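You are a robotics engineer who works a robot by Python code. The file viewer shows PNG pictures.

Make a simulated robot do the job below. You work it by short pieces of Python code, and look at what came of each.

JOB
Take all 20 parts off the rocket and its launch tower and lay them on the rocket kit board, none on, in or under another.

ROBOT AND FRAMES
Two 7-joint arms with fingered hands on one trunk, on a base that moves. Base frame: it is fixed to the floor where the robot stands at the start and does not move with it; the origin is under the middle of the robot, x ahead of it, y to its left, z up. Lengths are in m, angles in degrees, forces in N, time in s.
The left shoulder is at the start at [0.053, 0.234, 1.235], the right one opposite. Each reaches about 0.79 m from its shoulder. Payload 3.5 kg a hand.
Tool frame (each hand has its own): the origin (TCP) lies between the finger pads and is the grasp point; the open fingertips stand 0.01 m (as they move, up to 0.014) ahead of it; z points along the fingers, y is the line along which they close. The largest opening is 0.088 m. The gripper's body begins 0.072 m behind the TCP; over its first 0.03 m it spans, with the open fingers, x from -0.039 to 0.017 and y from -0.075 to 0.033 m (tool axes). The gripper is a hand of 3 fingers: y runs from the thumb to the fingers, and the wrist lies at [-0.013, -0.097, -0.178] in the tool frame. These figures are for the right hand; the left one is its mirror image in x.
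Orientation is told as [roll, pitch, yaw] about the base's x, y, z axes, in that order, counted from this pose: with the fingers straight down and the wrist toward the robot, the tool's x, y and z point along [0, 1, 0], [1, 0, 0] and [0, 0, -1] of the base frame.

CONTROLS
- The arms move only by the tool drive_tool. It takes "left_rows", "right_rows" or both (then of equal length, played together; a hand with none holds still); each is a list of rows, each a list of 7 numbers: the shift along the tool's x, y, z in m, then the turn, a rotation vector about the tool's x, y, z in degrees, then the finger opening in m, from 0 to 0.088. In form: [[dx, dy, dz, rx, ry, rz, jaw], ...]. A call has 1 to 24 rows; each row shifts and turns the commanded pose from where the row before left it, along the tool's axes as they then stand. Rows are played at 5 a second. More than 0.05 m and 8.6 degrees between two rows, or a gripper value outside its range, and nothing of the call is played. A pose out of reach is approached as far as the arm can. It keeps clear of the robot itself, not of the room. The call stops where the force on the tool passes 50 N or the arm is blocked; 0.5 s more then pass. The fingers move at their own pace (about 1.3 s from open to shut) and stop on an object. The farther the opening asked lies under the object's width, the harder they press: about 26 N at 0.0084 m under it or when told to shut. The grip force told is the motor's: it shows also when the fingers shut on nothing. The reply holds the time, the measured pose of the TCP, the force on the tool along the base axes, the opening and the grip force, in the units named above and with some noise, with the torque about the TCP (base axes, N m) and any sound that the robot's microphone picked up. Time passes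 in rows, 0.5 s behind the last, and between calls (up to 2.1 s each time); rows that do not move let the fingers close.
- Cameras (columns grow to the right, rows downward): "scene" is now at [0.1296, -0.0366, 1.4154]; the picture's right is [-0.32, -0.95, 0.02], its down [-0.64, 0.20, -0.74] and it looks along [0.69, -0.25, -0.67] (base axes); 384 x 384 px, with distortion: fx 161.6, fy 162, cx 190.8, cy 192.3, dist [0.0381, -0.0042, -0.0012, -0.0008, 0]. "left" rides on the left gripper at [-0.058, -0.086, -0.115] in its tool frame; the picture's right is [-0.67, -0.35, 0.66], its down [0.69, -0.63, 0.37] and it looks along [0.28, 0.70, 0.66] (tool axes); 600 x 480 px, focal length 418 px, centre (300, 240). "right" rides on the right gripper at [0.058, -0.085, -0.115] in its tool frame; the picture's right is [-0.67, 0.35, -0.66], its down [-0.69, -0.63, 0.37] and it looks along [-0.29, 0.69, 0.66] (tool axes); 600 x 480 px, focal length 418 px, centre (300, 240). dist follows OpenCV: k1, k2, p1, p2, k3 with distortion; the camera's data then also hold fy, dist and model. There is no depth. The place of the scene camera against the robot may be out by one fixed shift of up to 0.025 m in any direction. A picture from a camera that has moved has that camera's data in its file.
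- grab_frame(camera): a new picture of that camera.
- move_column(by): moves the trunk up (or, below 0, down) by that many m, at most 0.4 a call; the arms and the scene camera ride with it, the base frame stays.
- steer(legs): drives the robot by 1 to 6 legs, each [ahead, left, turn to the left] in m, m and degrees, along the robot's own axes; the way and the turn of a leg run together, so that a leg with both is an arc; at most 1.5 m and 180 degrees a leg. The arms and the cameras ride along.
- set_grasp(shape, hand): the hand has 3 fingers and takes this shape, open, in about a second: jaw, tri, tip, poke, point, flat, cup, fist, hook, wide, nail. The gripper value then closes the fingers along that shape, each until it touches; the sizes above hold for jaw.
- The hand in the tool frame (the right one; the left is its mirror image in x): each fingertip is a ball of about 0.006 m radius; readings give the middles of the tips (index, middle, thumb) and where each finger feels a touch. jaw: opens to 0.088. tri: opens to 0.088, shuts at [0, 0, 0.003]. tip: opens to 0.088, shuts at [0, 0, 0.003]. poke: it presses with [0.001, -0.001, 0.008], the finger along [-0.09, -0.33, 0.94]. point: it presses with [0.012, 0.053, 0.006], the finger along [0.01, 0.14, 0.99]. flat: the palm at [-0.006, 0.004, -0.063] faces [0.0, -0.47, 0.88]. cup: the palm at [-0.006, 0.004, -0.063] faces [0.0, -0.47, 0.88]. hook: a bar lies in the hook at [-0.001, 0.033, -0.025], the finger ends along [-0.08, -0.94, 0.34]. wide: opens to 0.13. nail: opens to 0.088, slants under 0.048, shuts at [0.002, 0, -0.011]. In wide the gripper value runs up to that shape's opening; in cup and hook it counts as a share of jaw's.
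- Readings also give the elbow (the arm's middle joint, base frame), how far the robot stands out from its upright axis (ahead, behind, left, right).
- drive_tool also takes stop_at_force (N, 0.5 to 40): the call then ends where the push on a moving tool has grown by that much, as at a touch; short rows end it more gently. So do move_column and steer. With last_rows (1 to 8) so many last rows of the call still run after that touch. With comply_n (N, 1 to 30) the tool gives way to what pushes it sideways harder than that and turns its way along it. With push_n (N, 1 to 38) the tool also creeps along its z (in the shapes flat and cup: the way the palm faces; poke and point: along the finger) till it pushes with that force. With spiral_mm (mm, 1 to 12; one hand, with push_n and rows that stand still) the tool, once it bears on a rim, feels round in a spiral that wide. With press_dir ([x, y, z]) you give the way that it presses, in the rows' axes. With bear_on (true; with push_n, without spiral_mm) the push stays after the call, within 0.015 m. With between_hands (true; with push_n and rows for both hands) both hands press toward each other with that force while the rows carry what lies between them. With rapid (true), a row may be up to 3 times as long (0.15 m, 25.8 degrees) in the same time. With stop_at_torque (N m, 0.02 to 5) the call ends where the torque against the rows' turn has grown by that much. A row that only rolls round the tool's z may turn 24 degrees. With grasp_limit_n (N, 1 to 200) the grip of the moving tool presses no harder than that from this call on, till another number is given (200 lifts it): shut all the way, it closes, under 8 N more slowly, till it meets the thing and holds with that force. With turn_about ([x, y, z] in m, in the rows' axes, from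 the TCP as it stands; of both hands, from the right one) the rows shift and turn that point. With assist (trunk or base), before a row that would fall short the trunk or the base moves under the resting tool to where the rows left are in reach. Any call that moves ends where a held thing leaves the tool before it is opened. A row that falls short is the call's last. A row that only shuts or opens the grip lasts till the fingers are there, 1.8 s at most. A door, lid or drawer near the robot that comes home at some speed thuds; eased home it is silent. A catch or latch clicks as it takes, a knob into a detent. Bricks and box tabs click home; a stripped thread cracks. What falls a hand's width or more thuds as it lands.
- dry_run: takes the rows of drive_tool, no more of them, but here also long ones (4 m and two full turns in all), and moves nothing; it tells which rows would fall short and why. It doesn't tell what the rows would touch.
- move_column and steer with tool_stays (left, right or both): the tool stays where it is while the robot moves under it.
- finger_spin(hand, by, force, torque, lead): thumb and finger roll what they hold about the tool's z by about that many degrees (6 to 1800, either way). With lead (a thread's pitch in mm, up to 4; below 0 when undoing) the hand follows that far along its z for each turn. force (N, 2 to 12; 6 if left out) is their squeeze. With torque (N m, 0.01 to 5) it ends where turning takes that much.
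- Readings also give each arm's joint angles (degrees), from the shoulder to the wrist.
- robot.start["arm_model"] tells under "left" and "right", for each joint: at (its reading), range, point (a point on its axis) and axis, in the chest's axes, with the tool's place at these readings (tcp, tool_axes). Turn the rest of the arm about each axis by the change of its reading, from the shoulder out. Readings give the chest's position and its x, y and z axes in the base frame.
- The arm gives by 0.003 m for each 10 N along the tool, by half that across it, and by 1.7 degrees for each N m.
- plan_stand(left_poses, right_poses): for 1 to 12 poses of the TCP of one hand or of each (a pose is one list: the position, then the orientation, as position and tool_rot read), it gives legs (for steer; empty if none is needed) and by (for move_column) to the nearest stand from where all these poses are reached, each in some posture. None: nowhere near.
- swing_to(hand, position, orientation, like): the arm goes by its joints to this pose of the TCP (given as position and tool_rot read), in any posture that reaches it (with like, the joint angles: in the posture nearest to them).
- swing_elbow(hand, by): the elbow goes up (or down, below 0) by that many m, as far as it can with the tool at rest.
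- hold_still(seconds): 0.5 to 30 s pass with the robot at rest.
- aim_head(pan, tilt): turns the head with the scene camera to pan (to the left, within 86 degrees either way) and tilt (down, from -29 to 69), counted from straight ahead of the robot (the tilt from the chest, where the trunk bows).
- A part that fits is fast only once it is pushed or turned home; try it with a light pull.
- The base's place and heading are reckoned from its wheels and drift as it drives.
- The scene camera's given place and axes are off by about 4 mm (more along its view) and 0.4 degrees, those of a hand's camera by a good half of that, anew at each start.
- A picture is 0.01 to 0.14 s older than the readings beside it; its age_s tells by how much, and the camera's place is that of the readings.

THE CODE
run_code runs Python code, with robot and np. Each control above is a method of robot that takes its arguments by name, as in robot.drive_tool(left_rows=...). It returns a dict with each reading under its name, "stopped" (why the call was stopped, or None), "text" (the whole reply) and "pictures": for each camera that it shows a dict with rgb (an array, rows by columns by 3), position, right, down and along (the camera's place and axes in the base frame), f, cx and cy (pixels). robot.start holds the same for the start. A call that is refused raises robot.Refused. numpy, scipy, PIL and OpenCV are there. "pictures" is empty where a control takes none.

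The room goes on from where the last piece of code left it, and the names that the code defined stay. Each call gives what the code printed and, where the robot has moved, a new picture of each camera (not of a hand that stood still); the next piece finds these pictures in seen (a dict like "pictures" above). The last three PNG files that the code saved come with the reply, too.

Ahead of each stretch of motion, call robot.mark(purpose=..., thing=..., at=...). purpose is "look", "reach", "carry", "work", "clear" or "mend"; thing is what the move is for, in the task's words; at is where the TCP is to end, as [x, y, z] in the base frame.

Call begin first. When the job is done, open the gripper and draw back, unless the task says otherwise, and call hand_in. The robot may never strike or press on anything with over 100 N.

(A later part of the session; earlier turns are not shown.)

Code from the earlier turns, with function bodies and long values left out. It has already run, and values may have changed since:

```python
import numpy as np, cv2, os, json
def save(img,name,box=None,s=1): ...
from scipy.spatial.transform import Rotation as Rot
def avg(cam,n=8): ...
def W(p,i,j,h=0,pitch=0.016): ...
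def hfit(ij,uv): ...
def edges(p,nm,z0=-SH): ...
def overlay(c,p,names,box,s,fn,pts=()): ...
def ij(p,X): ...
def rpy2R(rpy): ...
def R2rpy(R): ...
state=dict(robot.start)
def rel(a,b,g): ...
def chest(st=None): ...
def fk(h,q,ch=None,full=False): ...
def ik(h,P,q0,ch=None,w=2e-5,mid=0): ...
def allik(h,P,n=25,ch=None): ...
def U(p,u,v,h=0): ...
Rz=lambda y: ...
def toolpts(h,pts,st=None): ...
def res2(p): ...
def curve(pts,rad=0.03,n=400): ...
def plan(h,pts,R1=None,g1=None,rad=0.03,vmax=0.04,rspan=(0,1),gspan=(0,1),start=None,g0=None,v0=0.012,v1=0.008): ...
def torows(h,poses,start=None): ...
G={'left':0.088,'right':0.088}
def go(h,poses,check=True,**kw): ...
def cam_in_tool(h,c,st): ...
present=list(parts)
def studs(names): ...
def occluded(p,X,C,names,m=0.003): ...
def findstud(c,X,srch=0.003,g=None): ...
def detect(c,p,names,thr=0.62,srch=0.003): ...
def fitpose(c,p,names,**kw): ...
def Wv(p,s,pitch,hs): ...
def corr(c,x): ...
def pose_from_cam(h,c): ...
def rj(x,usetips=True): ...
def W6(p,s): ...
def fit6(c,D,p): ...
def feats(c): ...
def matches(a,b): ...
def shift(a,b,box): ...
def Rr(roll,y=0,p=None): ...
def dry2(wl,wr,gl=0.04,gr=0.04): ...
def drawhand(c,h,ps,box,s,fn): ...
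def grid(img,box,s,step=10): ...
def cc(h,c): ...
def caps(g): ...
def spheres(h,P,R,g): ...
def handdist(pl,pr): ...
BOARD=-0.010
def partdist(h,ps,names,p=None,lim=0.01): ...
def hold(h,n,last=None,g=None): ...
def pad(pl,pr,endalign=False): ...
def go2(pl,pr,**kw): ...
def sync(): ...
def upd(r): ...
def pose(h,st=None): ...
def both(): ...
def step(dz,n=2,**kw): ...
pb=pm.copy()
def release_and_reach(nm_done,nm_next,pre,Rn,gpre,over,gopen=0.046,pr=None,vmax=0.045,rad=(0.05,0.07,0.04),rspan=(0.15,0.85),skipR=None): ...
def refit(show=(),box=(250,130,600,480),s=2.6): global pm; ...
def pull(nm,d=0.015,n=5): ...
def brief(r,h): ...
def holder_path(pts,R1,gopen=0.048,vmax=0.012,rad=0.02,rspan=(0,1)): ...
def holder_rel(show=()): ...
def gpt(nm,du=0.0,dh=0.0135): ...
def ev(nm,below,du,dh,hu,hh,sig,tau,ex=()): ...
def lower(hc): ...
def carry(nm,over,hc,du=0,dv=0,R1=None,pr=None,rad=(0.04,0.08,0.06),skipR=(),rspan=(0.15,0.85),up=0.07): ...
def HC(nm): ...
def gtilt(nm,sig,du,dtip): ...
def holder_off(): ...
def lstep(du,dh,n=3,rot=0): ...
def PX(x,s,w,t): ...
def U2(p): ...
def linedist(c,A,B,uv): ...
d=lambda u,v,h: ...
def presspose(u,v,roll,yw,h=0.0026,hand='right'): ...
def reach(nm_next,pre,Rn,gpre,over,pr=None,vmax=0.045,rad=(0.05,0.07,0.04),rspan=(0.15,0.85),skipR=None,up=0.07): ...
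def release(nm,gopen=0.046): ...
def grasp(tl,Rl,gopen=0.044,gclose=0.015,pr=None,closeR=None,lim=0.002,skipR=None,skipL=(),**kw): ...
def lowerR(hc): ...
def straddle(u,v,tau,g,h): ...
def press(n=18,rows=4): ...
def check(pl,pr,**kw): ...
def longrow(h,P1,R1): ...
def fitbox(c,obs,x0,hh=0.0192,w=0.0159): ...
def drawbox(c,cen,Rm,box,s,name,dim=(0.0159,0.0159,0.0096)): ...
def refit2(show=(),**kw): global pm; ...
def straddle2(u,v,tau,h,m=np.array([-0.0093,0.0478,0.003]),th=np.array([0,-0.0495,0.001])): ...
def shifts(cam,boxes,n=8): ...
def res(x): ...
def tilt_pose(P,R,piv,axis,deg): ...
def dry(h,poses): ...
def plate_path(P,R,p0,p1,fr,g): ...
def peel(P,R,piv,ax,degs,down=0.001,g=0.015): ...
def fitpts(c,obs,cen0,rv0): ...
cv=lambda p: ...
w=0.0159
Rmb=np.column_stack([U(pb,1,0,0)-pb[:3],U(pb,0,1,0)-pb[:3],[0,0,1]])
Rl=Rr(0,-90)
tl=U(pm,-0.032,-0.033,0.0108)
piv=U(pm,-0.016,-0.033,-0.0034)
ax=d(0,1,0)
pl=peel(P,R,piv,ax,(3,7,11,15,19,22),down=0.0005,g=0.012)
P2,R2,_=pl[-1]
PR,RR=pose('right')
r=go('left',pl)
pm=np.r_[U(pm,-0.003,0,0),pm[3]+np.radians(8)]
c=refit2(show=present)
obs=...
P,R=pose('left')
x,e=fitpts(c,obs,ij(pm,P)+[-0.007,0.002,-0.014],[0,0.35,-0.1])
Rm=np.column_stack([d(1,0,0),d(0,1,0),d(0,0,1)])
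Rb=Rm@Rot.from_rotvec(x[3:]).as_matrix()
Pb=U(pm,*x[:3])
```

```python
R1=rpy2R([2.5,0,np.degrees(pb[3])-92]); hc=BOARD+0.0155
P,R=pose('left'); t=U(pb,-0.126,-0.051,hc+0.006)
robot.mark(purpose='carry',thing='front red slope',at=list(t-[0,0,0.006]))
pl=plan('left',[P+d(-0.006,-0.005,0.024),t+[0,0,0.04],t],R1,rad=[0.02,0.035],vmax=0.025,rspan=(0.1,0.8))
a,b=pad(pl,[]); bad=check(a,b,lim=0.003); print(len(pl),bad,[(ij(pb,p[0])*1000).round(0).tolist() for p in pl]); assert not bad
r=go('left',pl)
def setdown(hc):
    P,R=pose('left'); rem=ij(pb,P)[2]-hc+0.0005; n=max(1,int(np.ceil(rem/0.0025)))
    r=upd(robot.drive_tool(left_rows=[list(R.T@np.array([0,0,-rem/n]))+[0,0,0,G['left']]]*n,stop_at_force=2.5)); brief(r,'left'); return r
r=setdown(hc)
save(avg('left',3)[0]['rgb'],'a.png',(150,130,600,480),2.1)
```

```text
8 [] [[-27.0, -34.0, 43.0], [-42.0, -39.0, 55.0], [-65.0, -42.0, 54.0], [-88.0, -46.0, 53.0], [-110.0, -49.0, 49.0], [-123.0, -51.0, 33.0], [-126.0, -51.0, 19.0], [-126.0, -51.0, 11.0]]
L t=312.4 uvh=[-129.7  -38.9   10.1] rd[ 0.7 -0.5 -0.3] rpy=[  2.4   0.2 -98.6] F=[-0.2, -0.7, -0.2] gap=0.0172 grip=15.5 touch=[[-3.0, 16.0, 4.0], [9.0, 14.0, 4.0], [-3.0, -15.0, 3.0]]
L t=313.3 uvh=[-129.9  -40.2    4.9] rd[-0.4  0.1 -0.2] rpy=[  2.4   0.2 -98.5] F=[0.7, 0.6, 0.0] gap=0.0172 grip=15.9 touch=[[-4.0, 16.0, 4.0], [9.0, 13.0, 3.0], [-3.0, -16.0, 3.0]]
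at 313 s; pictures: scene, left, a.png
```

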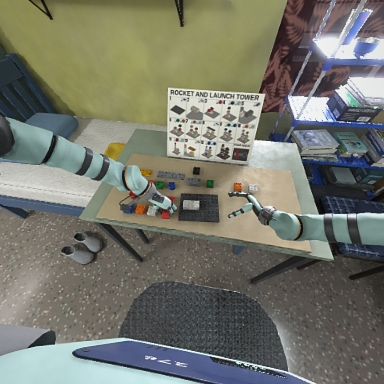

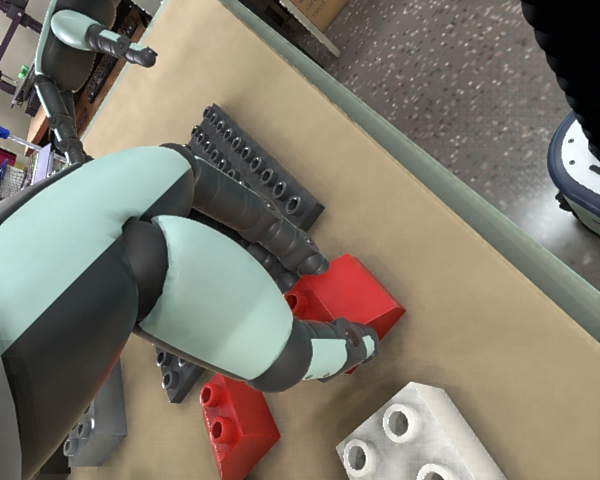

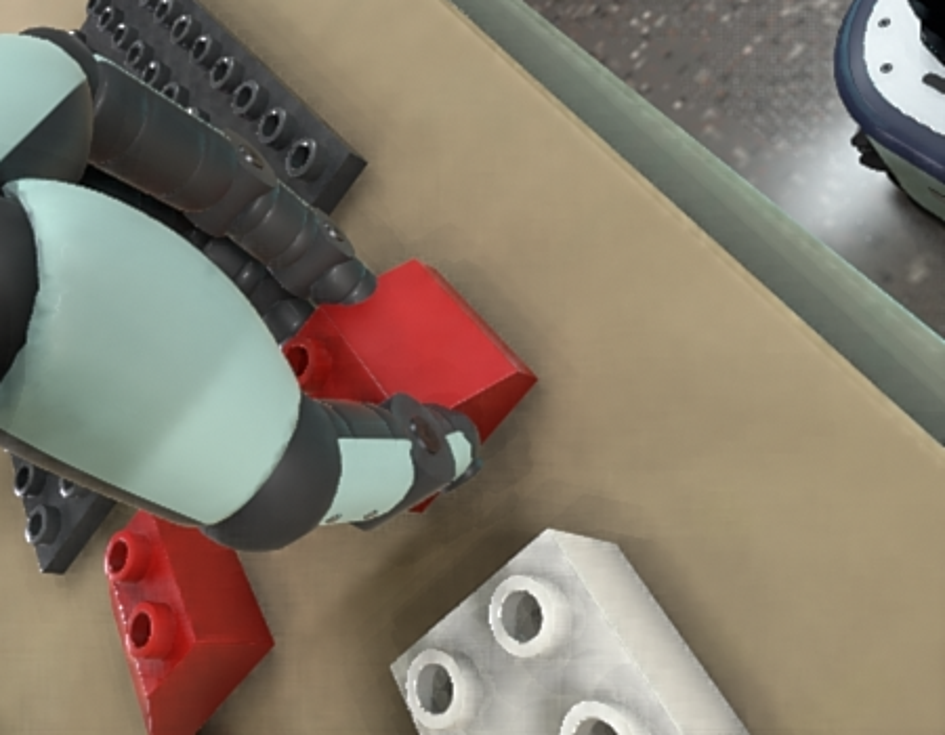

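```python
Rl=Rr(0,-90); tl=U(pm,-0.032,-0.002,0.0115)
park=U(pb,0.33,-0.09,0.17)
for (u,v,y) in [(0.16,0.0,-90),(0.16,-0.03,-90),(0.16,0.0,-60)]:
    L=torows('left',[(U(pb,u,v,0.06),Rr(0,y,pb),0.06),(U(pb,u,v,0.005),Rr(0,y,pb),0.06)]); Rw=torows('right',[(park,Rr(55,0,pb),0.084)]*2)
    print(u,v,y,robot.dry_run(left_rows=L,right_rows=Rw)['text'][:200])
release('front red slope',0.042)
r=reach('white 2x4 brick',tl+[0,0,0.034],Rl,0.076,[tl+d(-0.012,-0.005,0.046)],up=0.05,rad=(0.03,0.014),vmax=0.03,rspan=(0.25,0.85),skipR=())
c=refit2(show=present)
save(avg('scene',4)[0]['rgb'],'b.png',(110,150,290,250),5.5)
```

```text
0.16 0.0 -90 every row is in reach
left fingertips at the last pose, as now bent (base frame): [[0.534, -0.556, 0.821], [0.547, -0.558, 0.822], [0.543, -0.525, 0.822]]
right fingertips at the last pose, as now ben
0.16 -0.03 -90 every row is in reach
left fingertips at the last pose, as now bent (base frame): [[0.506, -0.547, 0.821], [0.518, -0.55, 0.822], [0.514, -0.517, 0.822]]
right fingertips at the last pose, as now bent
0.16 0.0 -60 every row is in reach
left fingertips at the last pose, as now bent (base frame): [[0.542, -0.558, 0.821], [0.555, -0.554, 0.822], [0.534, -0.527, 0.822]]
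right fingertips at the last pose, as now ben
7 []
L t=317.0 uvh=[-33.8  -0.9  46.3] rd[-0.7 -1.7 -0.4] rpy=[  0.1  -0.5 -89.7] F=[-1.1, -0.5, -1.1] gap=0.0782 grip=0.0
[(47, np.float64(0.07), [-1.0, 0.0, 1.0]), (39, np.float64(0.06), [15.0, 0.0, 1.0]), (39, np.float64(0.07), [-17.0, 0.0, 1.0]), (2, np.float64(0.0), [-12.0, 8.0, 6.0]), (2, np.float64(0.0), [4.0, 9.0, 6.0]), (1, np.float64(0.0), [-7.0, -5.0, 2.0])]
drift [-3.4  2.   1.4] 6.3
at 317 s; pictures: scene, left, a.png, b.png
```

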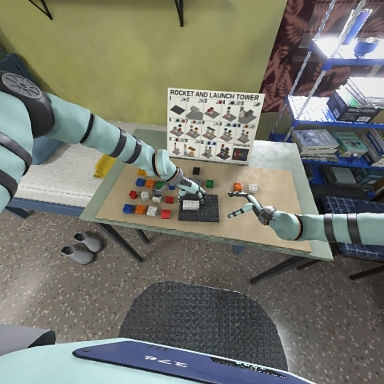

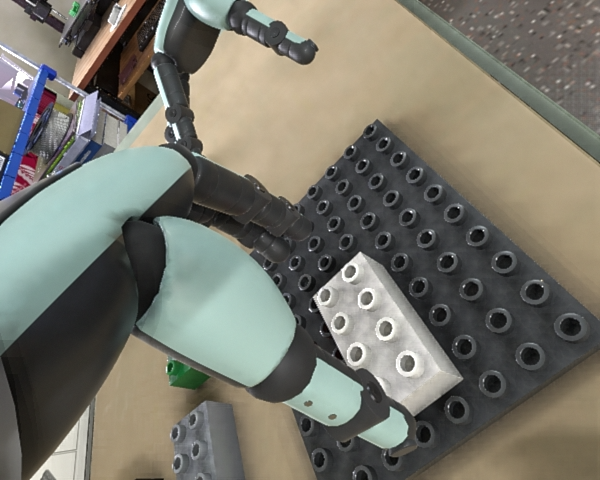

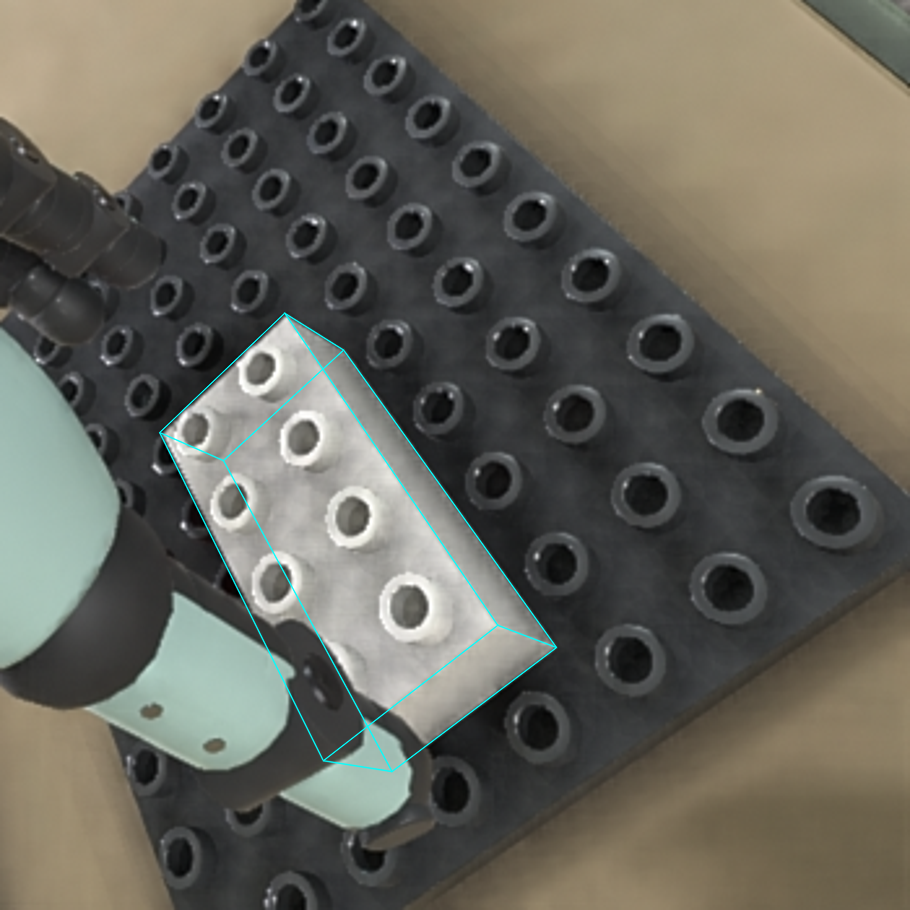

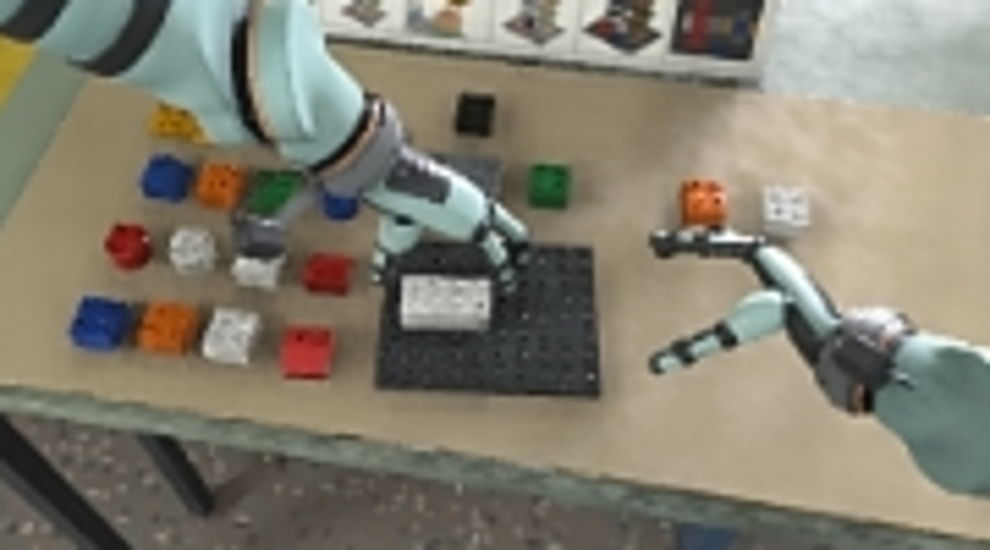

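```python
Rl=Rr(0,-90); tl=U(pm,-0.032,-0.0015,0.0112)
robot.mark(purpose='reach',thing='white 2x4 brick',at=list(tl))
r=grasp(tl,Rl,0.076,0.045,skipL=['white 2x4'],lim=0.0005); print(r['left_moment'],r['left_fingertips'])
c=refit(show=present)
print((ij(pm,pose('left')[0])*1000).round(1))
save(avg('right',3)[0]['rgb'],'b.png',(0,220,260,480),3.6)
```

```text
[]
L t=318.1 uvh=[-31.1  -1.1  11.6] rd[-0.9 -1.7  0.6] rpy=[ -0.2   0.2 -89.9] F=[0.5, 0.4, 1.0] gap=0.0781 grip=0.0
L t=319.3 uvh=[-31.7  -1.2  11. ] rd[-1.2 -1.8 -0.2] rpy=[ -0.1   0.2 -89.9] F=[-0.02, -0.27, 0.21] gap=0.0624 grip=26.3 touch=[[-5.0, 31.0, 4.0], [9.0, 31.0, 3.0], [0.0, -32.0, 3.0]]
R t=319.3 uvh=[119.3 -15.4  43. ] rd[-3.1  0.4 -1.5] rpy=[61.8  0.  -6.3] F=[0.14, -0.03, -0.11] gap=0.0836 grip=0.0
[0.01, 0.03, -0.02] [[-0.0052, 0.0357, 0.0042], [0.0091, 0.0354, 0.0029], [-0.0005, -0.0344, 0.0031]]
fit 43 0.04 [ 0.14  0.07 -0.9 ] -9.59 drift [-3.3  2.1  0.5]
[-31.8  -1.2  11.9]
at 319 s; pictures: scene, left, a.png, b.png
```

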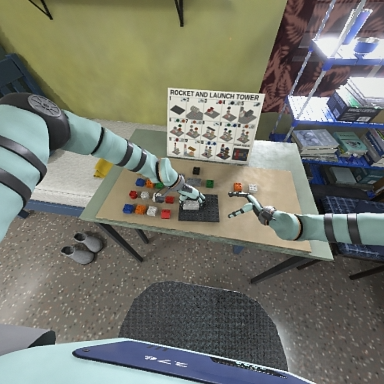

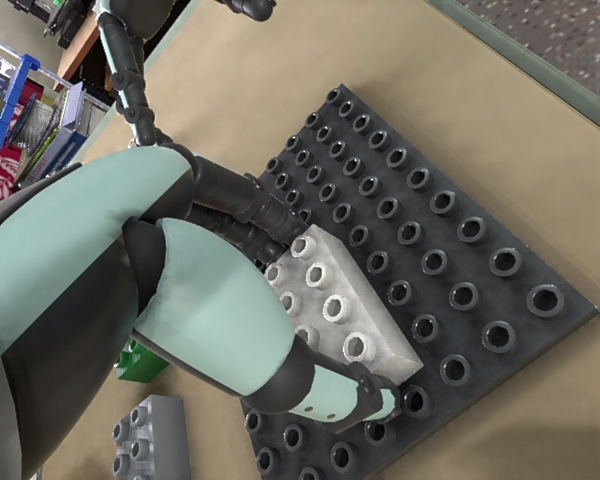

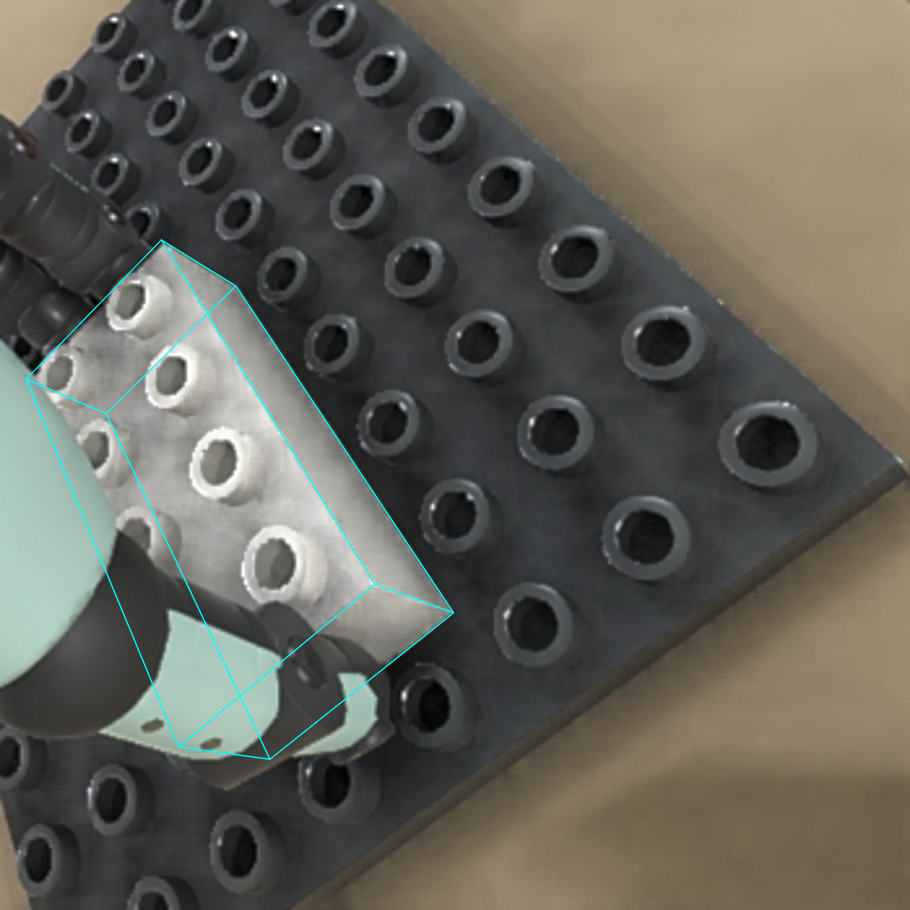

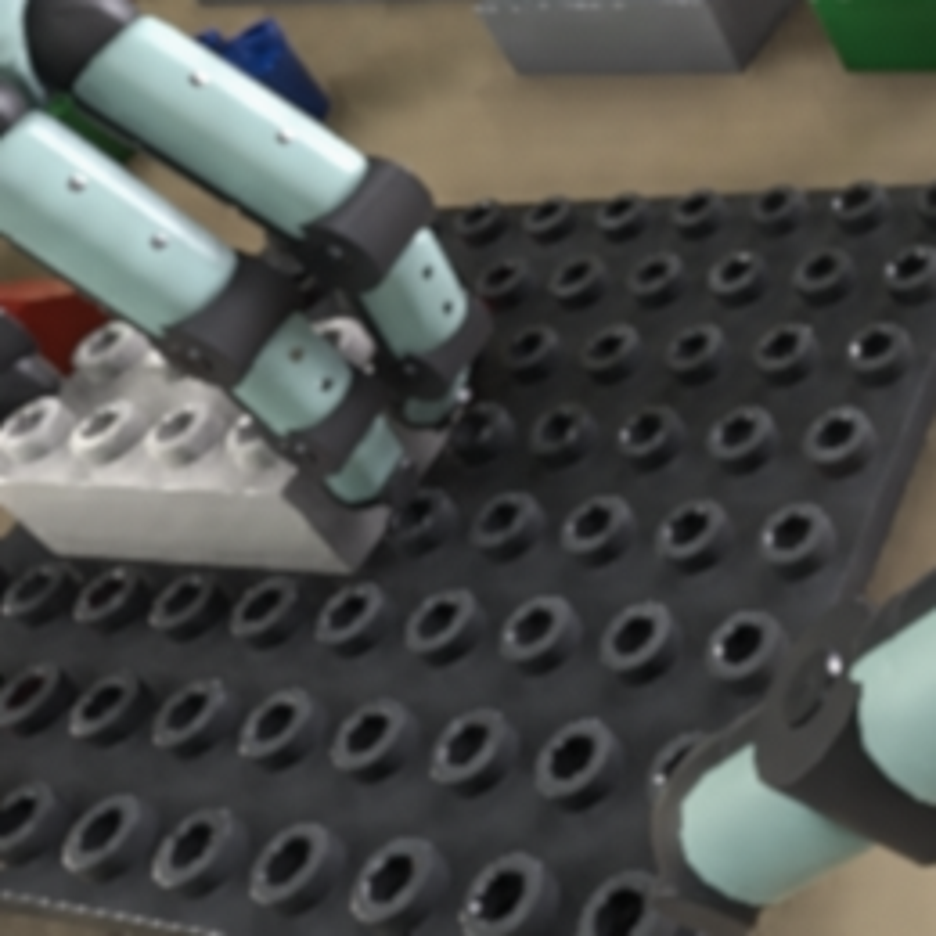

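```python
P,R=pose('left'); piv=U(pm,0.0,0.0,-0.0034); ax=d(0,1,0)
pl=peel(P,R,piv,ax,(2,5,8,11,14,16),down=0.001,g=0.045)
out=[]
for k,(p,Rk,g) in enumerate(pl):
    f=min(1,(k+1)/3); Q=Rot.from_rotvec([0,0,np.radians(-6*f)]).as_matrix()
    out.append((pm[:3]+Q@(p-pm[:3])+d(0.002,-0.001,0)*f,Q@Rk,g))
robot.mark(purpose='work',thing='white 2x4 brick: tilt it off',at=list(out[-1][0]))
r=go('left',out); print(r['left_moment'],r['left_fingertips'])
pm=np.r_[pm[:3]+d(0.002,-0.001,0),pm[3]-np.radians(6)]
save(avg('right',3)[0]['rgb'],'b.png',(0,220,260,480),3.6)
save(avg('left',3)[0]['rgb'],'a.png',(250,150,600,480),2.6)
```

```text
L t=321.0 uvh=[-23.5   0.4  20.9] rd[-0.9 -2.1 -0.9] rpy=[ -0.   16.2 -96. ] F=[0.3, -1.9, 2.4] gap=0.0515 grip=19.6 heard: pop
[-0.21, 0.07, 0.03] [[-0.0055, 0.0303, 0.0043], [0.0089, 0.0297, 0.0043], [-0.0006, -0.0346, 0.0036]]
at 322 s; pictures: scene, left, b.png, a.png
```

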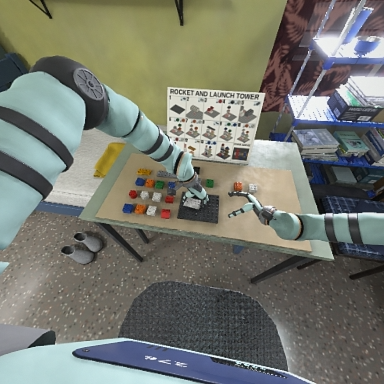

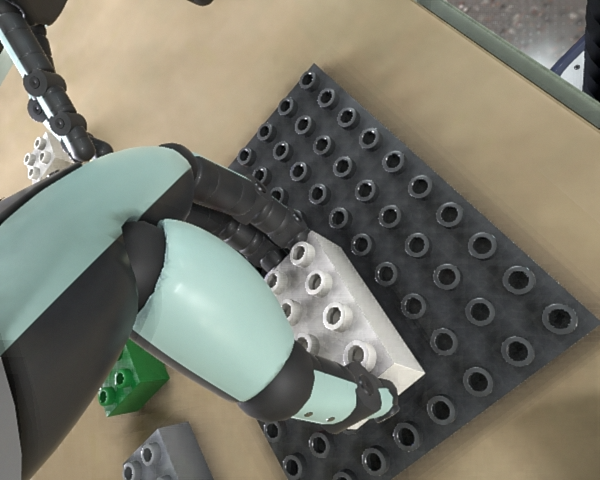

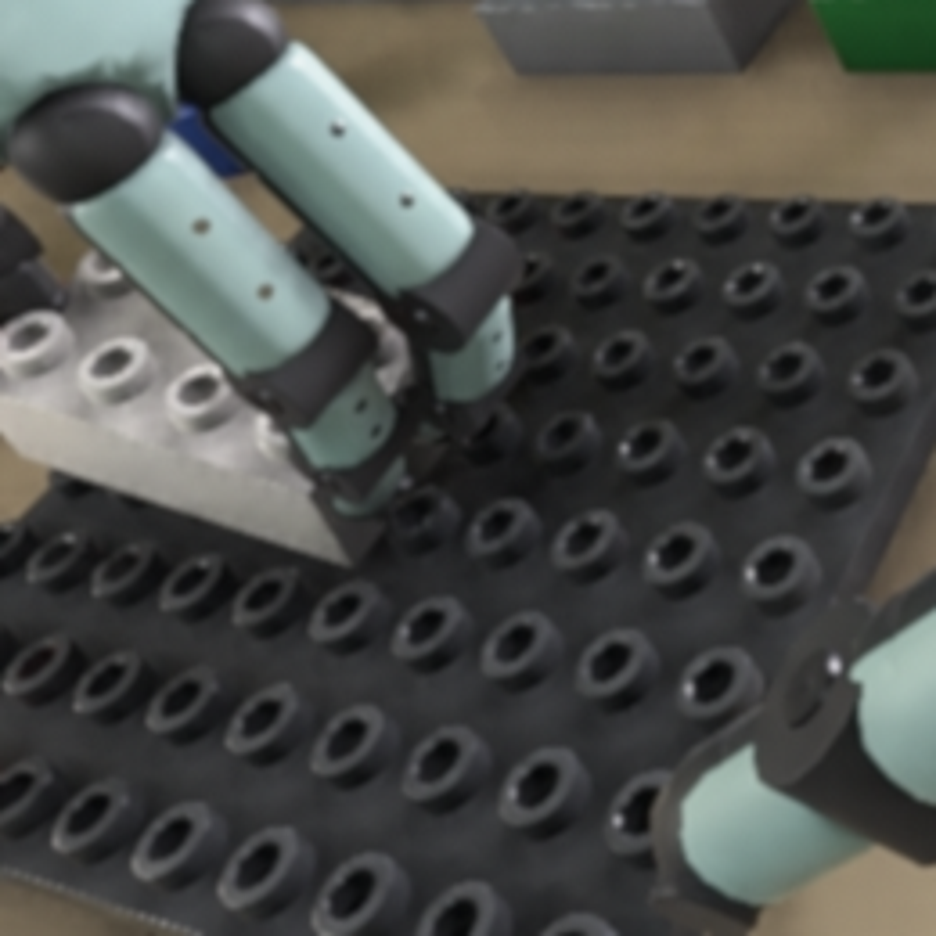

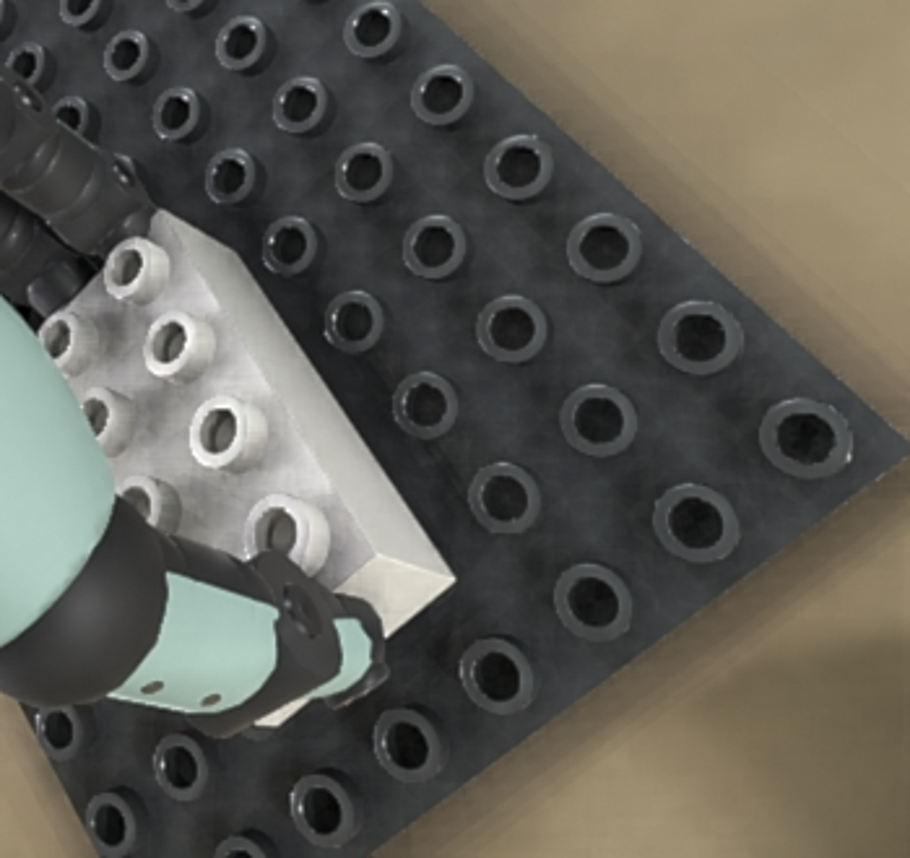

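```python
P,R=pose('left'); ax=d(0,1,0); pl=[]
for a,z in ((4,0.0005),(7.5,0.003),(9,0.008),(9,0.013),(9,0.016)):
    p,Rk=tilt_pose(P,R,U(pm,0.002,0,0.0),ax,a); pl.append((p+[0,0,z],Rk,0.045))
PR,RR=pose('right'); print([handdist((p[0],p[1],0.06),(PR,RR,0.084)) for p in pl[-2:]])
robot.mark(purpose='work',thing='white 2x4 brick: lift it off',at=list(pl[-1][0]))
r=go('left',pl); print(r['left_moment'],r['left_fingertips'])
present.remove('white 2x4')
save(avg('right',3)[0]['rgb'],'b.png',(0,220,260,480),3.6)
c=refit2(); save(c['rgb'],'a.png',(250,150,600,480),2.6)
```

```text
[{}, {}]
L t=323.1 uvh=[-21.6  -2.4  39.1] rd[-0.8 -0.2  0.7] rpy=[  0.2  25.1 -89.9] F=[0.1, 0.3, 0.8] gap=0.0497 grip=13.8 touch=[[-5.0, 30.0, 4.0], [10.0, 30.0, 5.0], [-0.0, -34.0, 3.0]]
[0.01, 0.02, -0.01] [[-0.0047, 0.0297, 0.0034], [0.0096, 0.0286, 0.0043], [-0.0002, -0.0345, 0.0027]]
[(40, np.float64(0.08), [-2.0, -0.0, 0.0]), (36, np.float64(0.1), [-18.0, -0.0, 0.0]), (34, np.float64(0.15), [14.0, -0.0, 0.0]), (2, np.float64(0.0), [-13.0, -8.0, -4.0]), (2, np.float64(0.0), [-13.0, 8.0, -4.0]), (2, np.float64(0.0), [3.0, -7.0, -4.0])]
drift [-2.7  1.1  0.6] 1.0
at 323 s; pictures: scene, left, b.png, a.png
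```

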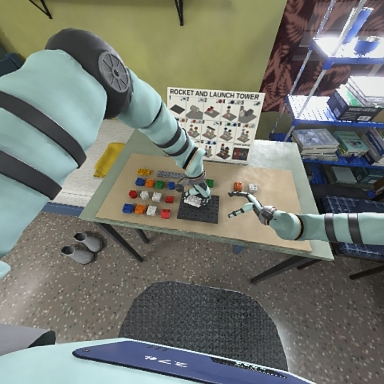

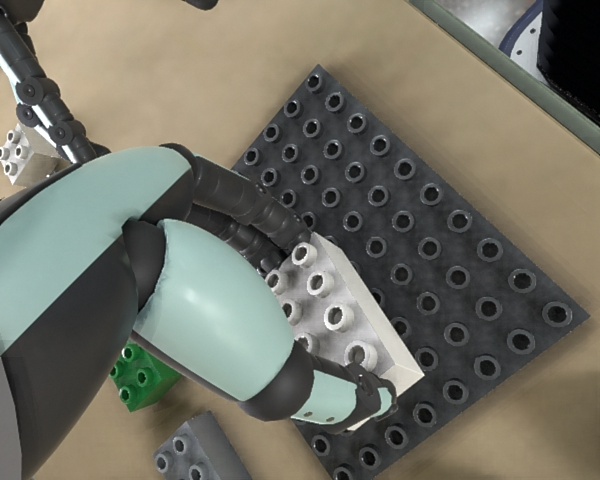

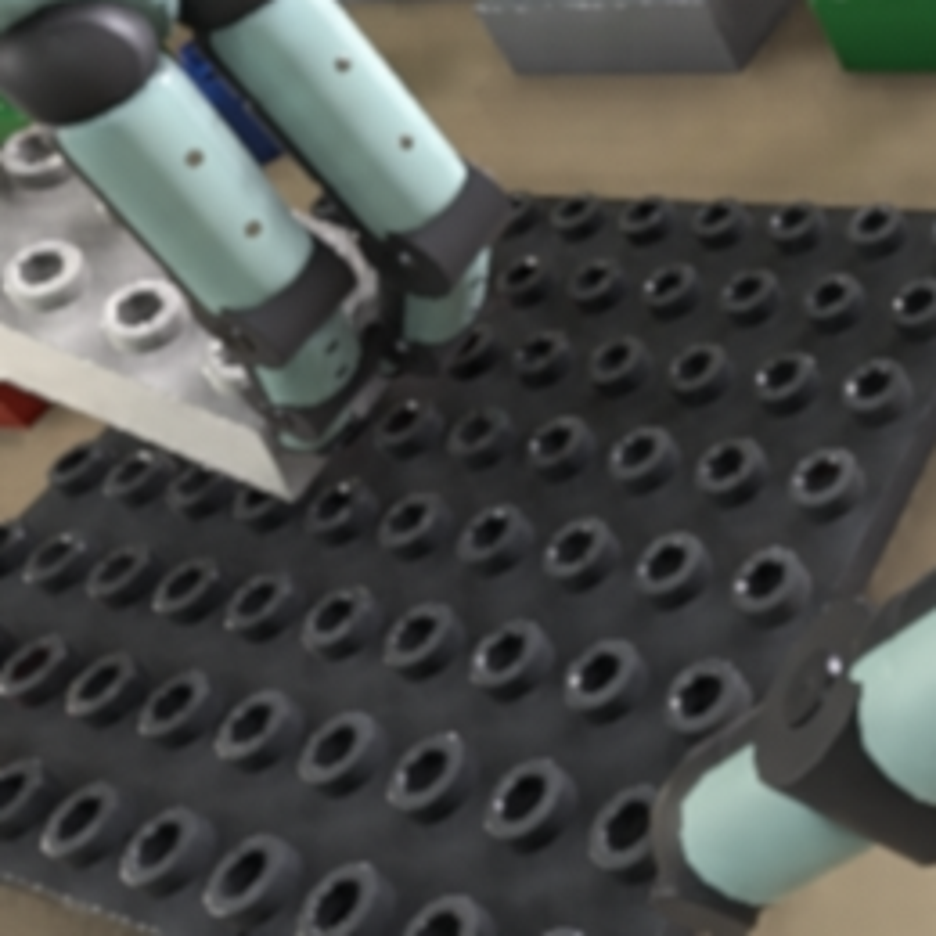

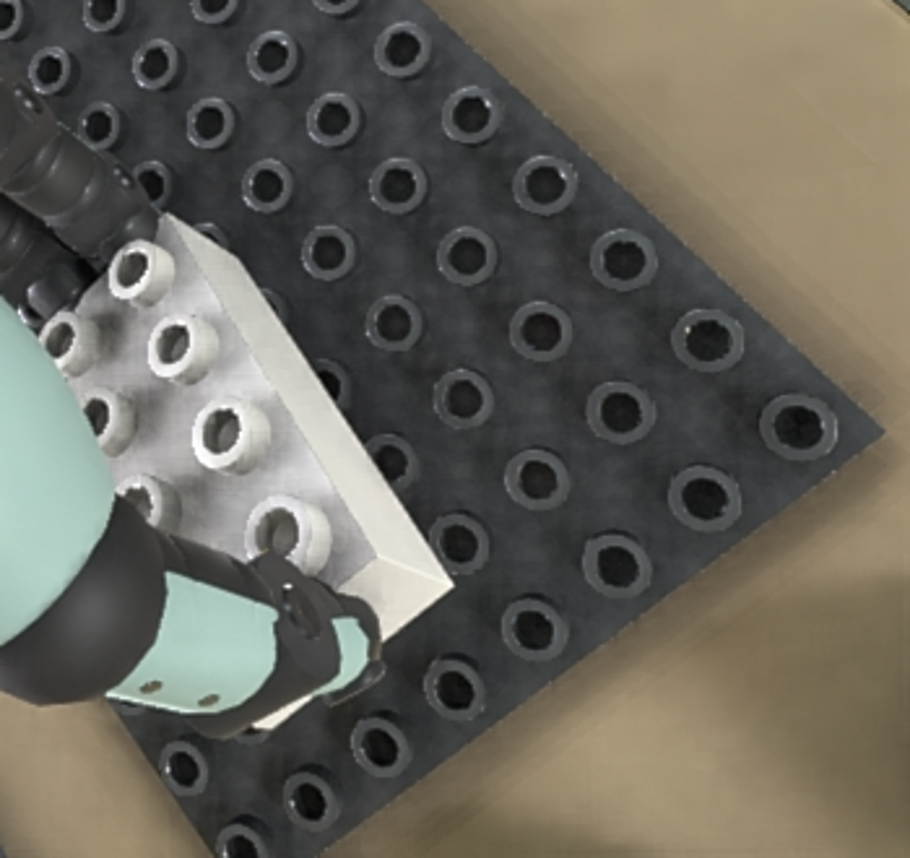

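```python
L=0.0319
obs=[((0.024,-0.008,0.0226),cv((133,270))),((0.008,-0.008,0.0226),cv((173,345))),((-0.008,-0.008,0.0226),cv((220,432))),((-0.024,-0.008,0.0226),cv((277,535))),((0.024,0.008,0.0226),cv((57,341))),
     ((L,-w,0.0192),cv((160,213))),((-L,-w,0.0192),cv((378,555))),((-L,-w,0),cv((454,586))),((L,-w,0),cv((240,257))),((-L,w,0),cv((262,731)))]
P,R=pose('left'); x,e=fitpts(c,obs,ij(pm,P)+[-0.008,0.002,-0.014],[0,0.42,0]); print((x[:3]*1000).round(1),np.degrees(x[3:]).round(1),e.round(1))
Rm=np.column_stack([d(1,0,0),d(0,1,0),d(0,0,1)]); Rb=Rm@Rot.from_rotvec(x[3:]).as_matrix(); Pb=U(pm,*x[:3])
off=Rb.T@(P-Pb); R1=Rmb@Rb.T@R; print((off*1000).round(1),R2rpy(R1).round(1))
hc=BOARD+off[2]
t=U(pb,0.16+off[0],0.0+off[1],hc+0.006)
pl=[(P,R,0.045)]*1+plan('left',[P+d(0.008,0,0.022),t+[0,0,0.045],t],R1,rad=[0.02,0.04],vmax=0.035,rspan=(0.08,0.7))
PR,RR=pose('right'); park=U(pb,0.31,-0.13,0.17)
pr=plan('right',[PR+d(0.06,-0.02,0.045),park],Rr(50,0,pb),0.084,rad=0.04,vmax=0.045)
a,b=pad(pl,pr); print(len(pl),len(pr),check(a,b,lim=0.018,skipL=(),skipR=()))
print(robot.dry_run(left_rows=torows('left',a),right_rows=torows('right',b))['text'][:150])
```

```text
[-29.    1.8  25.5] [ 2.5 25.6 -0.4] [-0.4 -0.1 -0.  -0.2  0.3 -0.1 -0.  -0.2  0.7 -0.1  1.4 -1.1 -0.6  0.2 -0.8  0.4 -1.8  0.5  1.3  0.5 -0.1  0.2  0. ]
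[ 2.2 -3.1 16.2] [  -2.2   -0.5 -106.5]
11 10 [(0, {'L:base': ('fing', 17.4)}), (10, {'L:board': ('fing', 11.7)})]
every row is in reach
left fingertips at the last pose, as now bent (base frame): [[0.524, -0.57, 0.828], [0.538, -0.575, 0.827], [0.547, -0.511, 0.82
at 323 s; pictures: scene
```

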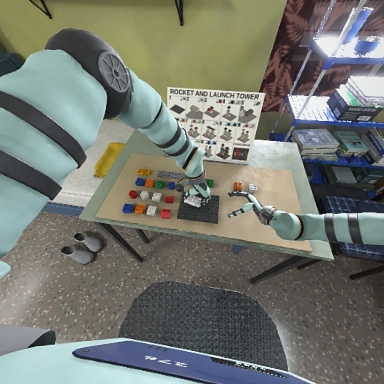

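```python
robot.mark(purpose='carry',thing='white 2x4 brick',at=list(t-[0,0,0.006]))
pl=pl[1:]
a,b=pad(pl,pr); bad=check(a,b,lim=0.011); print(bad); assert not bad
r=go2(pl,pr)
r=setdown(hc)
save(avg('left',3)[0]['rgb'],'a.png',(150,130,600,480),2.1)
```

```text
[]
L t=326.1 uvh=[165.1  -8.6  11.4] rd[-1.2 -0.1 -0.5] rpy=[ -2.7  -0.3 -91.7] F=[0.6, -0.4, -0.5] gap=0.0492 grip=13.6 touch=[[-5.0, 30.0, 3.0], [10.0, 30.0, 4.0], [1.0, -34.0, 1.0]]
R t=326.1 uvh=[ 308.9 -137.2  168.9] rd[-0.3 -2.9 -0.7] rpy=[50.2 -0.2 -0.8] F=[-0.5, 0.0, -0.1] gap=0.0836 grip=0.1
L t=327.2 uvh=[164.7  -8.1   6.7] rd[-0.6 -1.6 -0.1] rpy=[ -2.8  -0.4 -91.7] F=[-1.0, -0.7, 4.2] gap=0.0502 grip=17.1
at 327 s; pictures: scene, right, left, a.png
```

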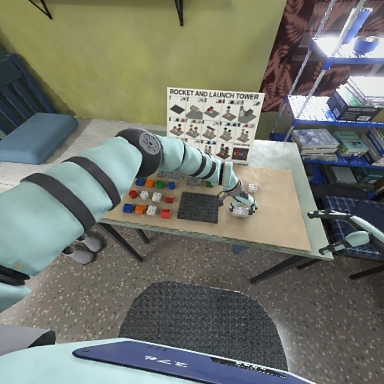

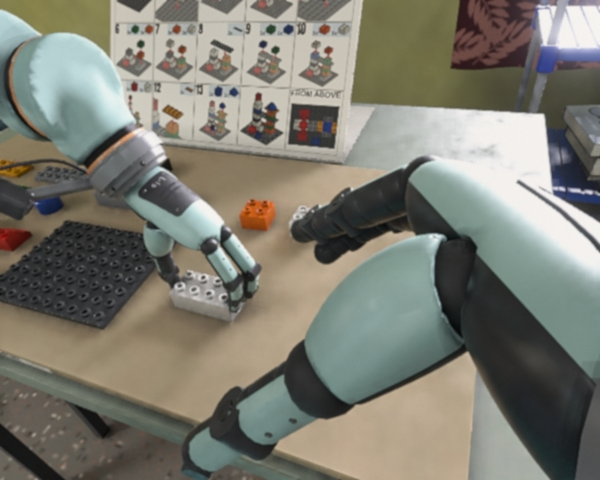

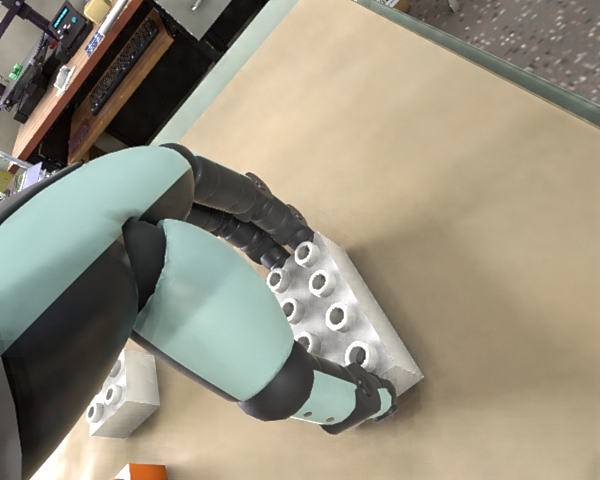

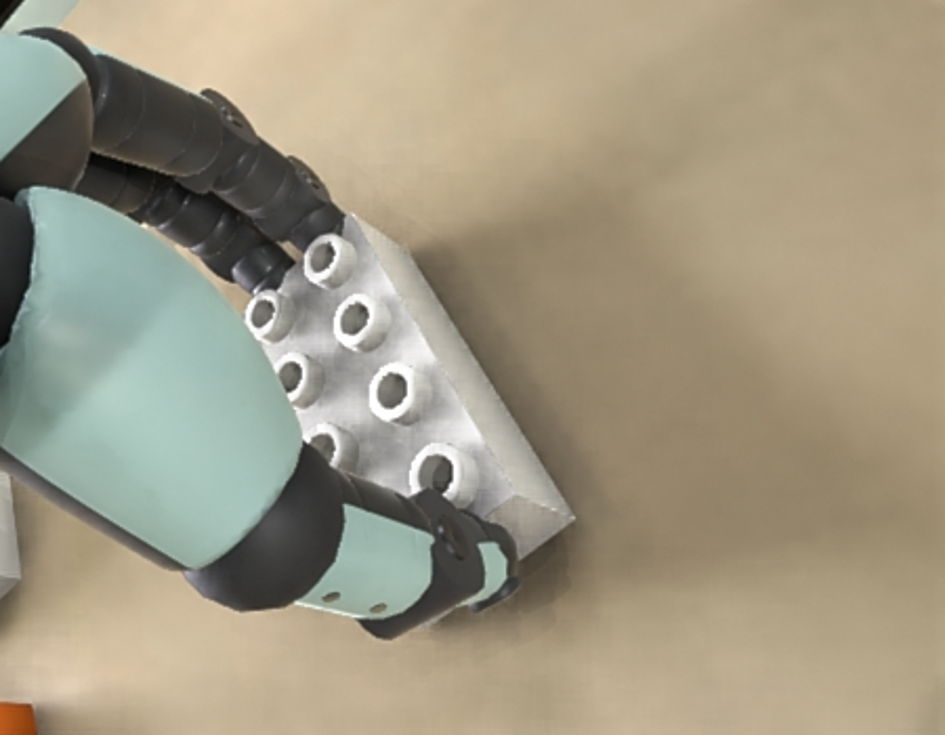

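```python
release('white 2x4 brick',0.08)
P,R=pose('left'); park=U(pb,-0.32,-0.16,0.19)
robot.mark(purpose='clear',thing='rocket kit board',at=list(park))
pl=plan('left',[P+[0,0,0.12],park],Rr(0,-35,pb),0.08,rad=0.08,vmax=0.047,rspan=(0.2,0.95))
print(len(pl),[(ij(pb,p[0])*1000).round(0).tolist() for p in pl[:5]])
r=go('left',pl)
save(avg('scene',8)[0]['rgb'],'a.png',(90,140,330,265),5)
save(avg('left',4)[0]['rgb'],'b.png',None,1.9)
save(avg('right',4)[0]['rgb'],'c.png',(0,80,420,400),2.6)
```

```text
17 [[162.0, -4.0, 20.0], [162.0, -4.0, 45.0], [158.0, -5.0, 81.0], [135.0, -13.0, 118.0], [95.0, -26.0, 136.0]]
L t=332.4 uvh=[-322.4 -156.9  186.5] rd[ 0.1 -0.3  0.3] rpy=[  0.   -0.5 -36.1] F=[-0.8, -0.4, 0.2] gap=0.0801 grip=0.1
at 332 s; pictures: scene, left, a.png, b.png, c.png
```

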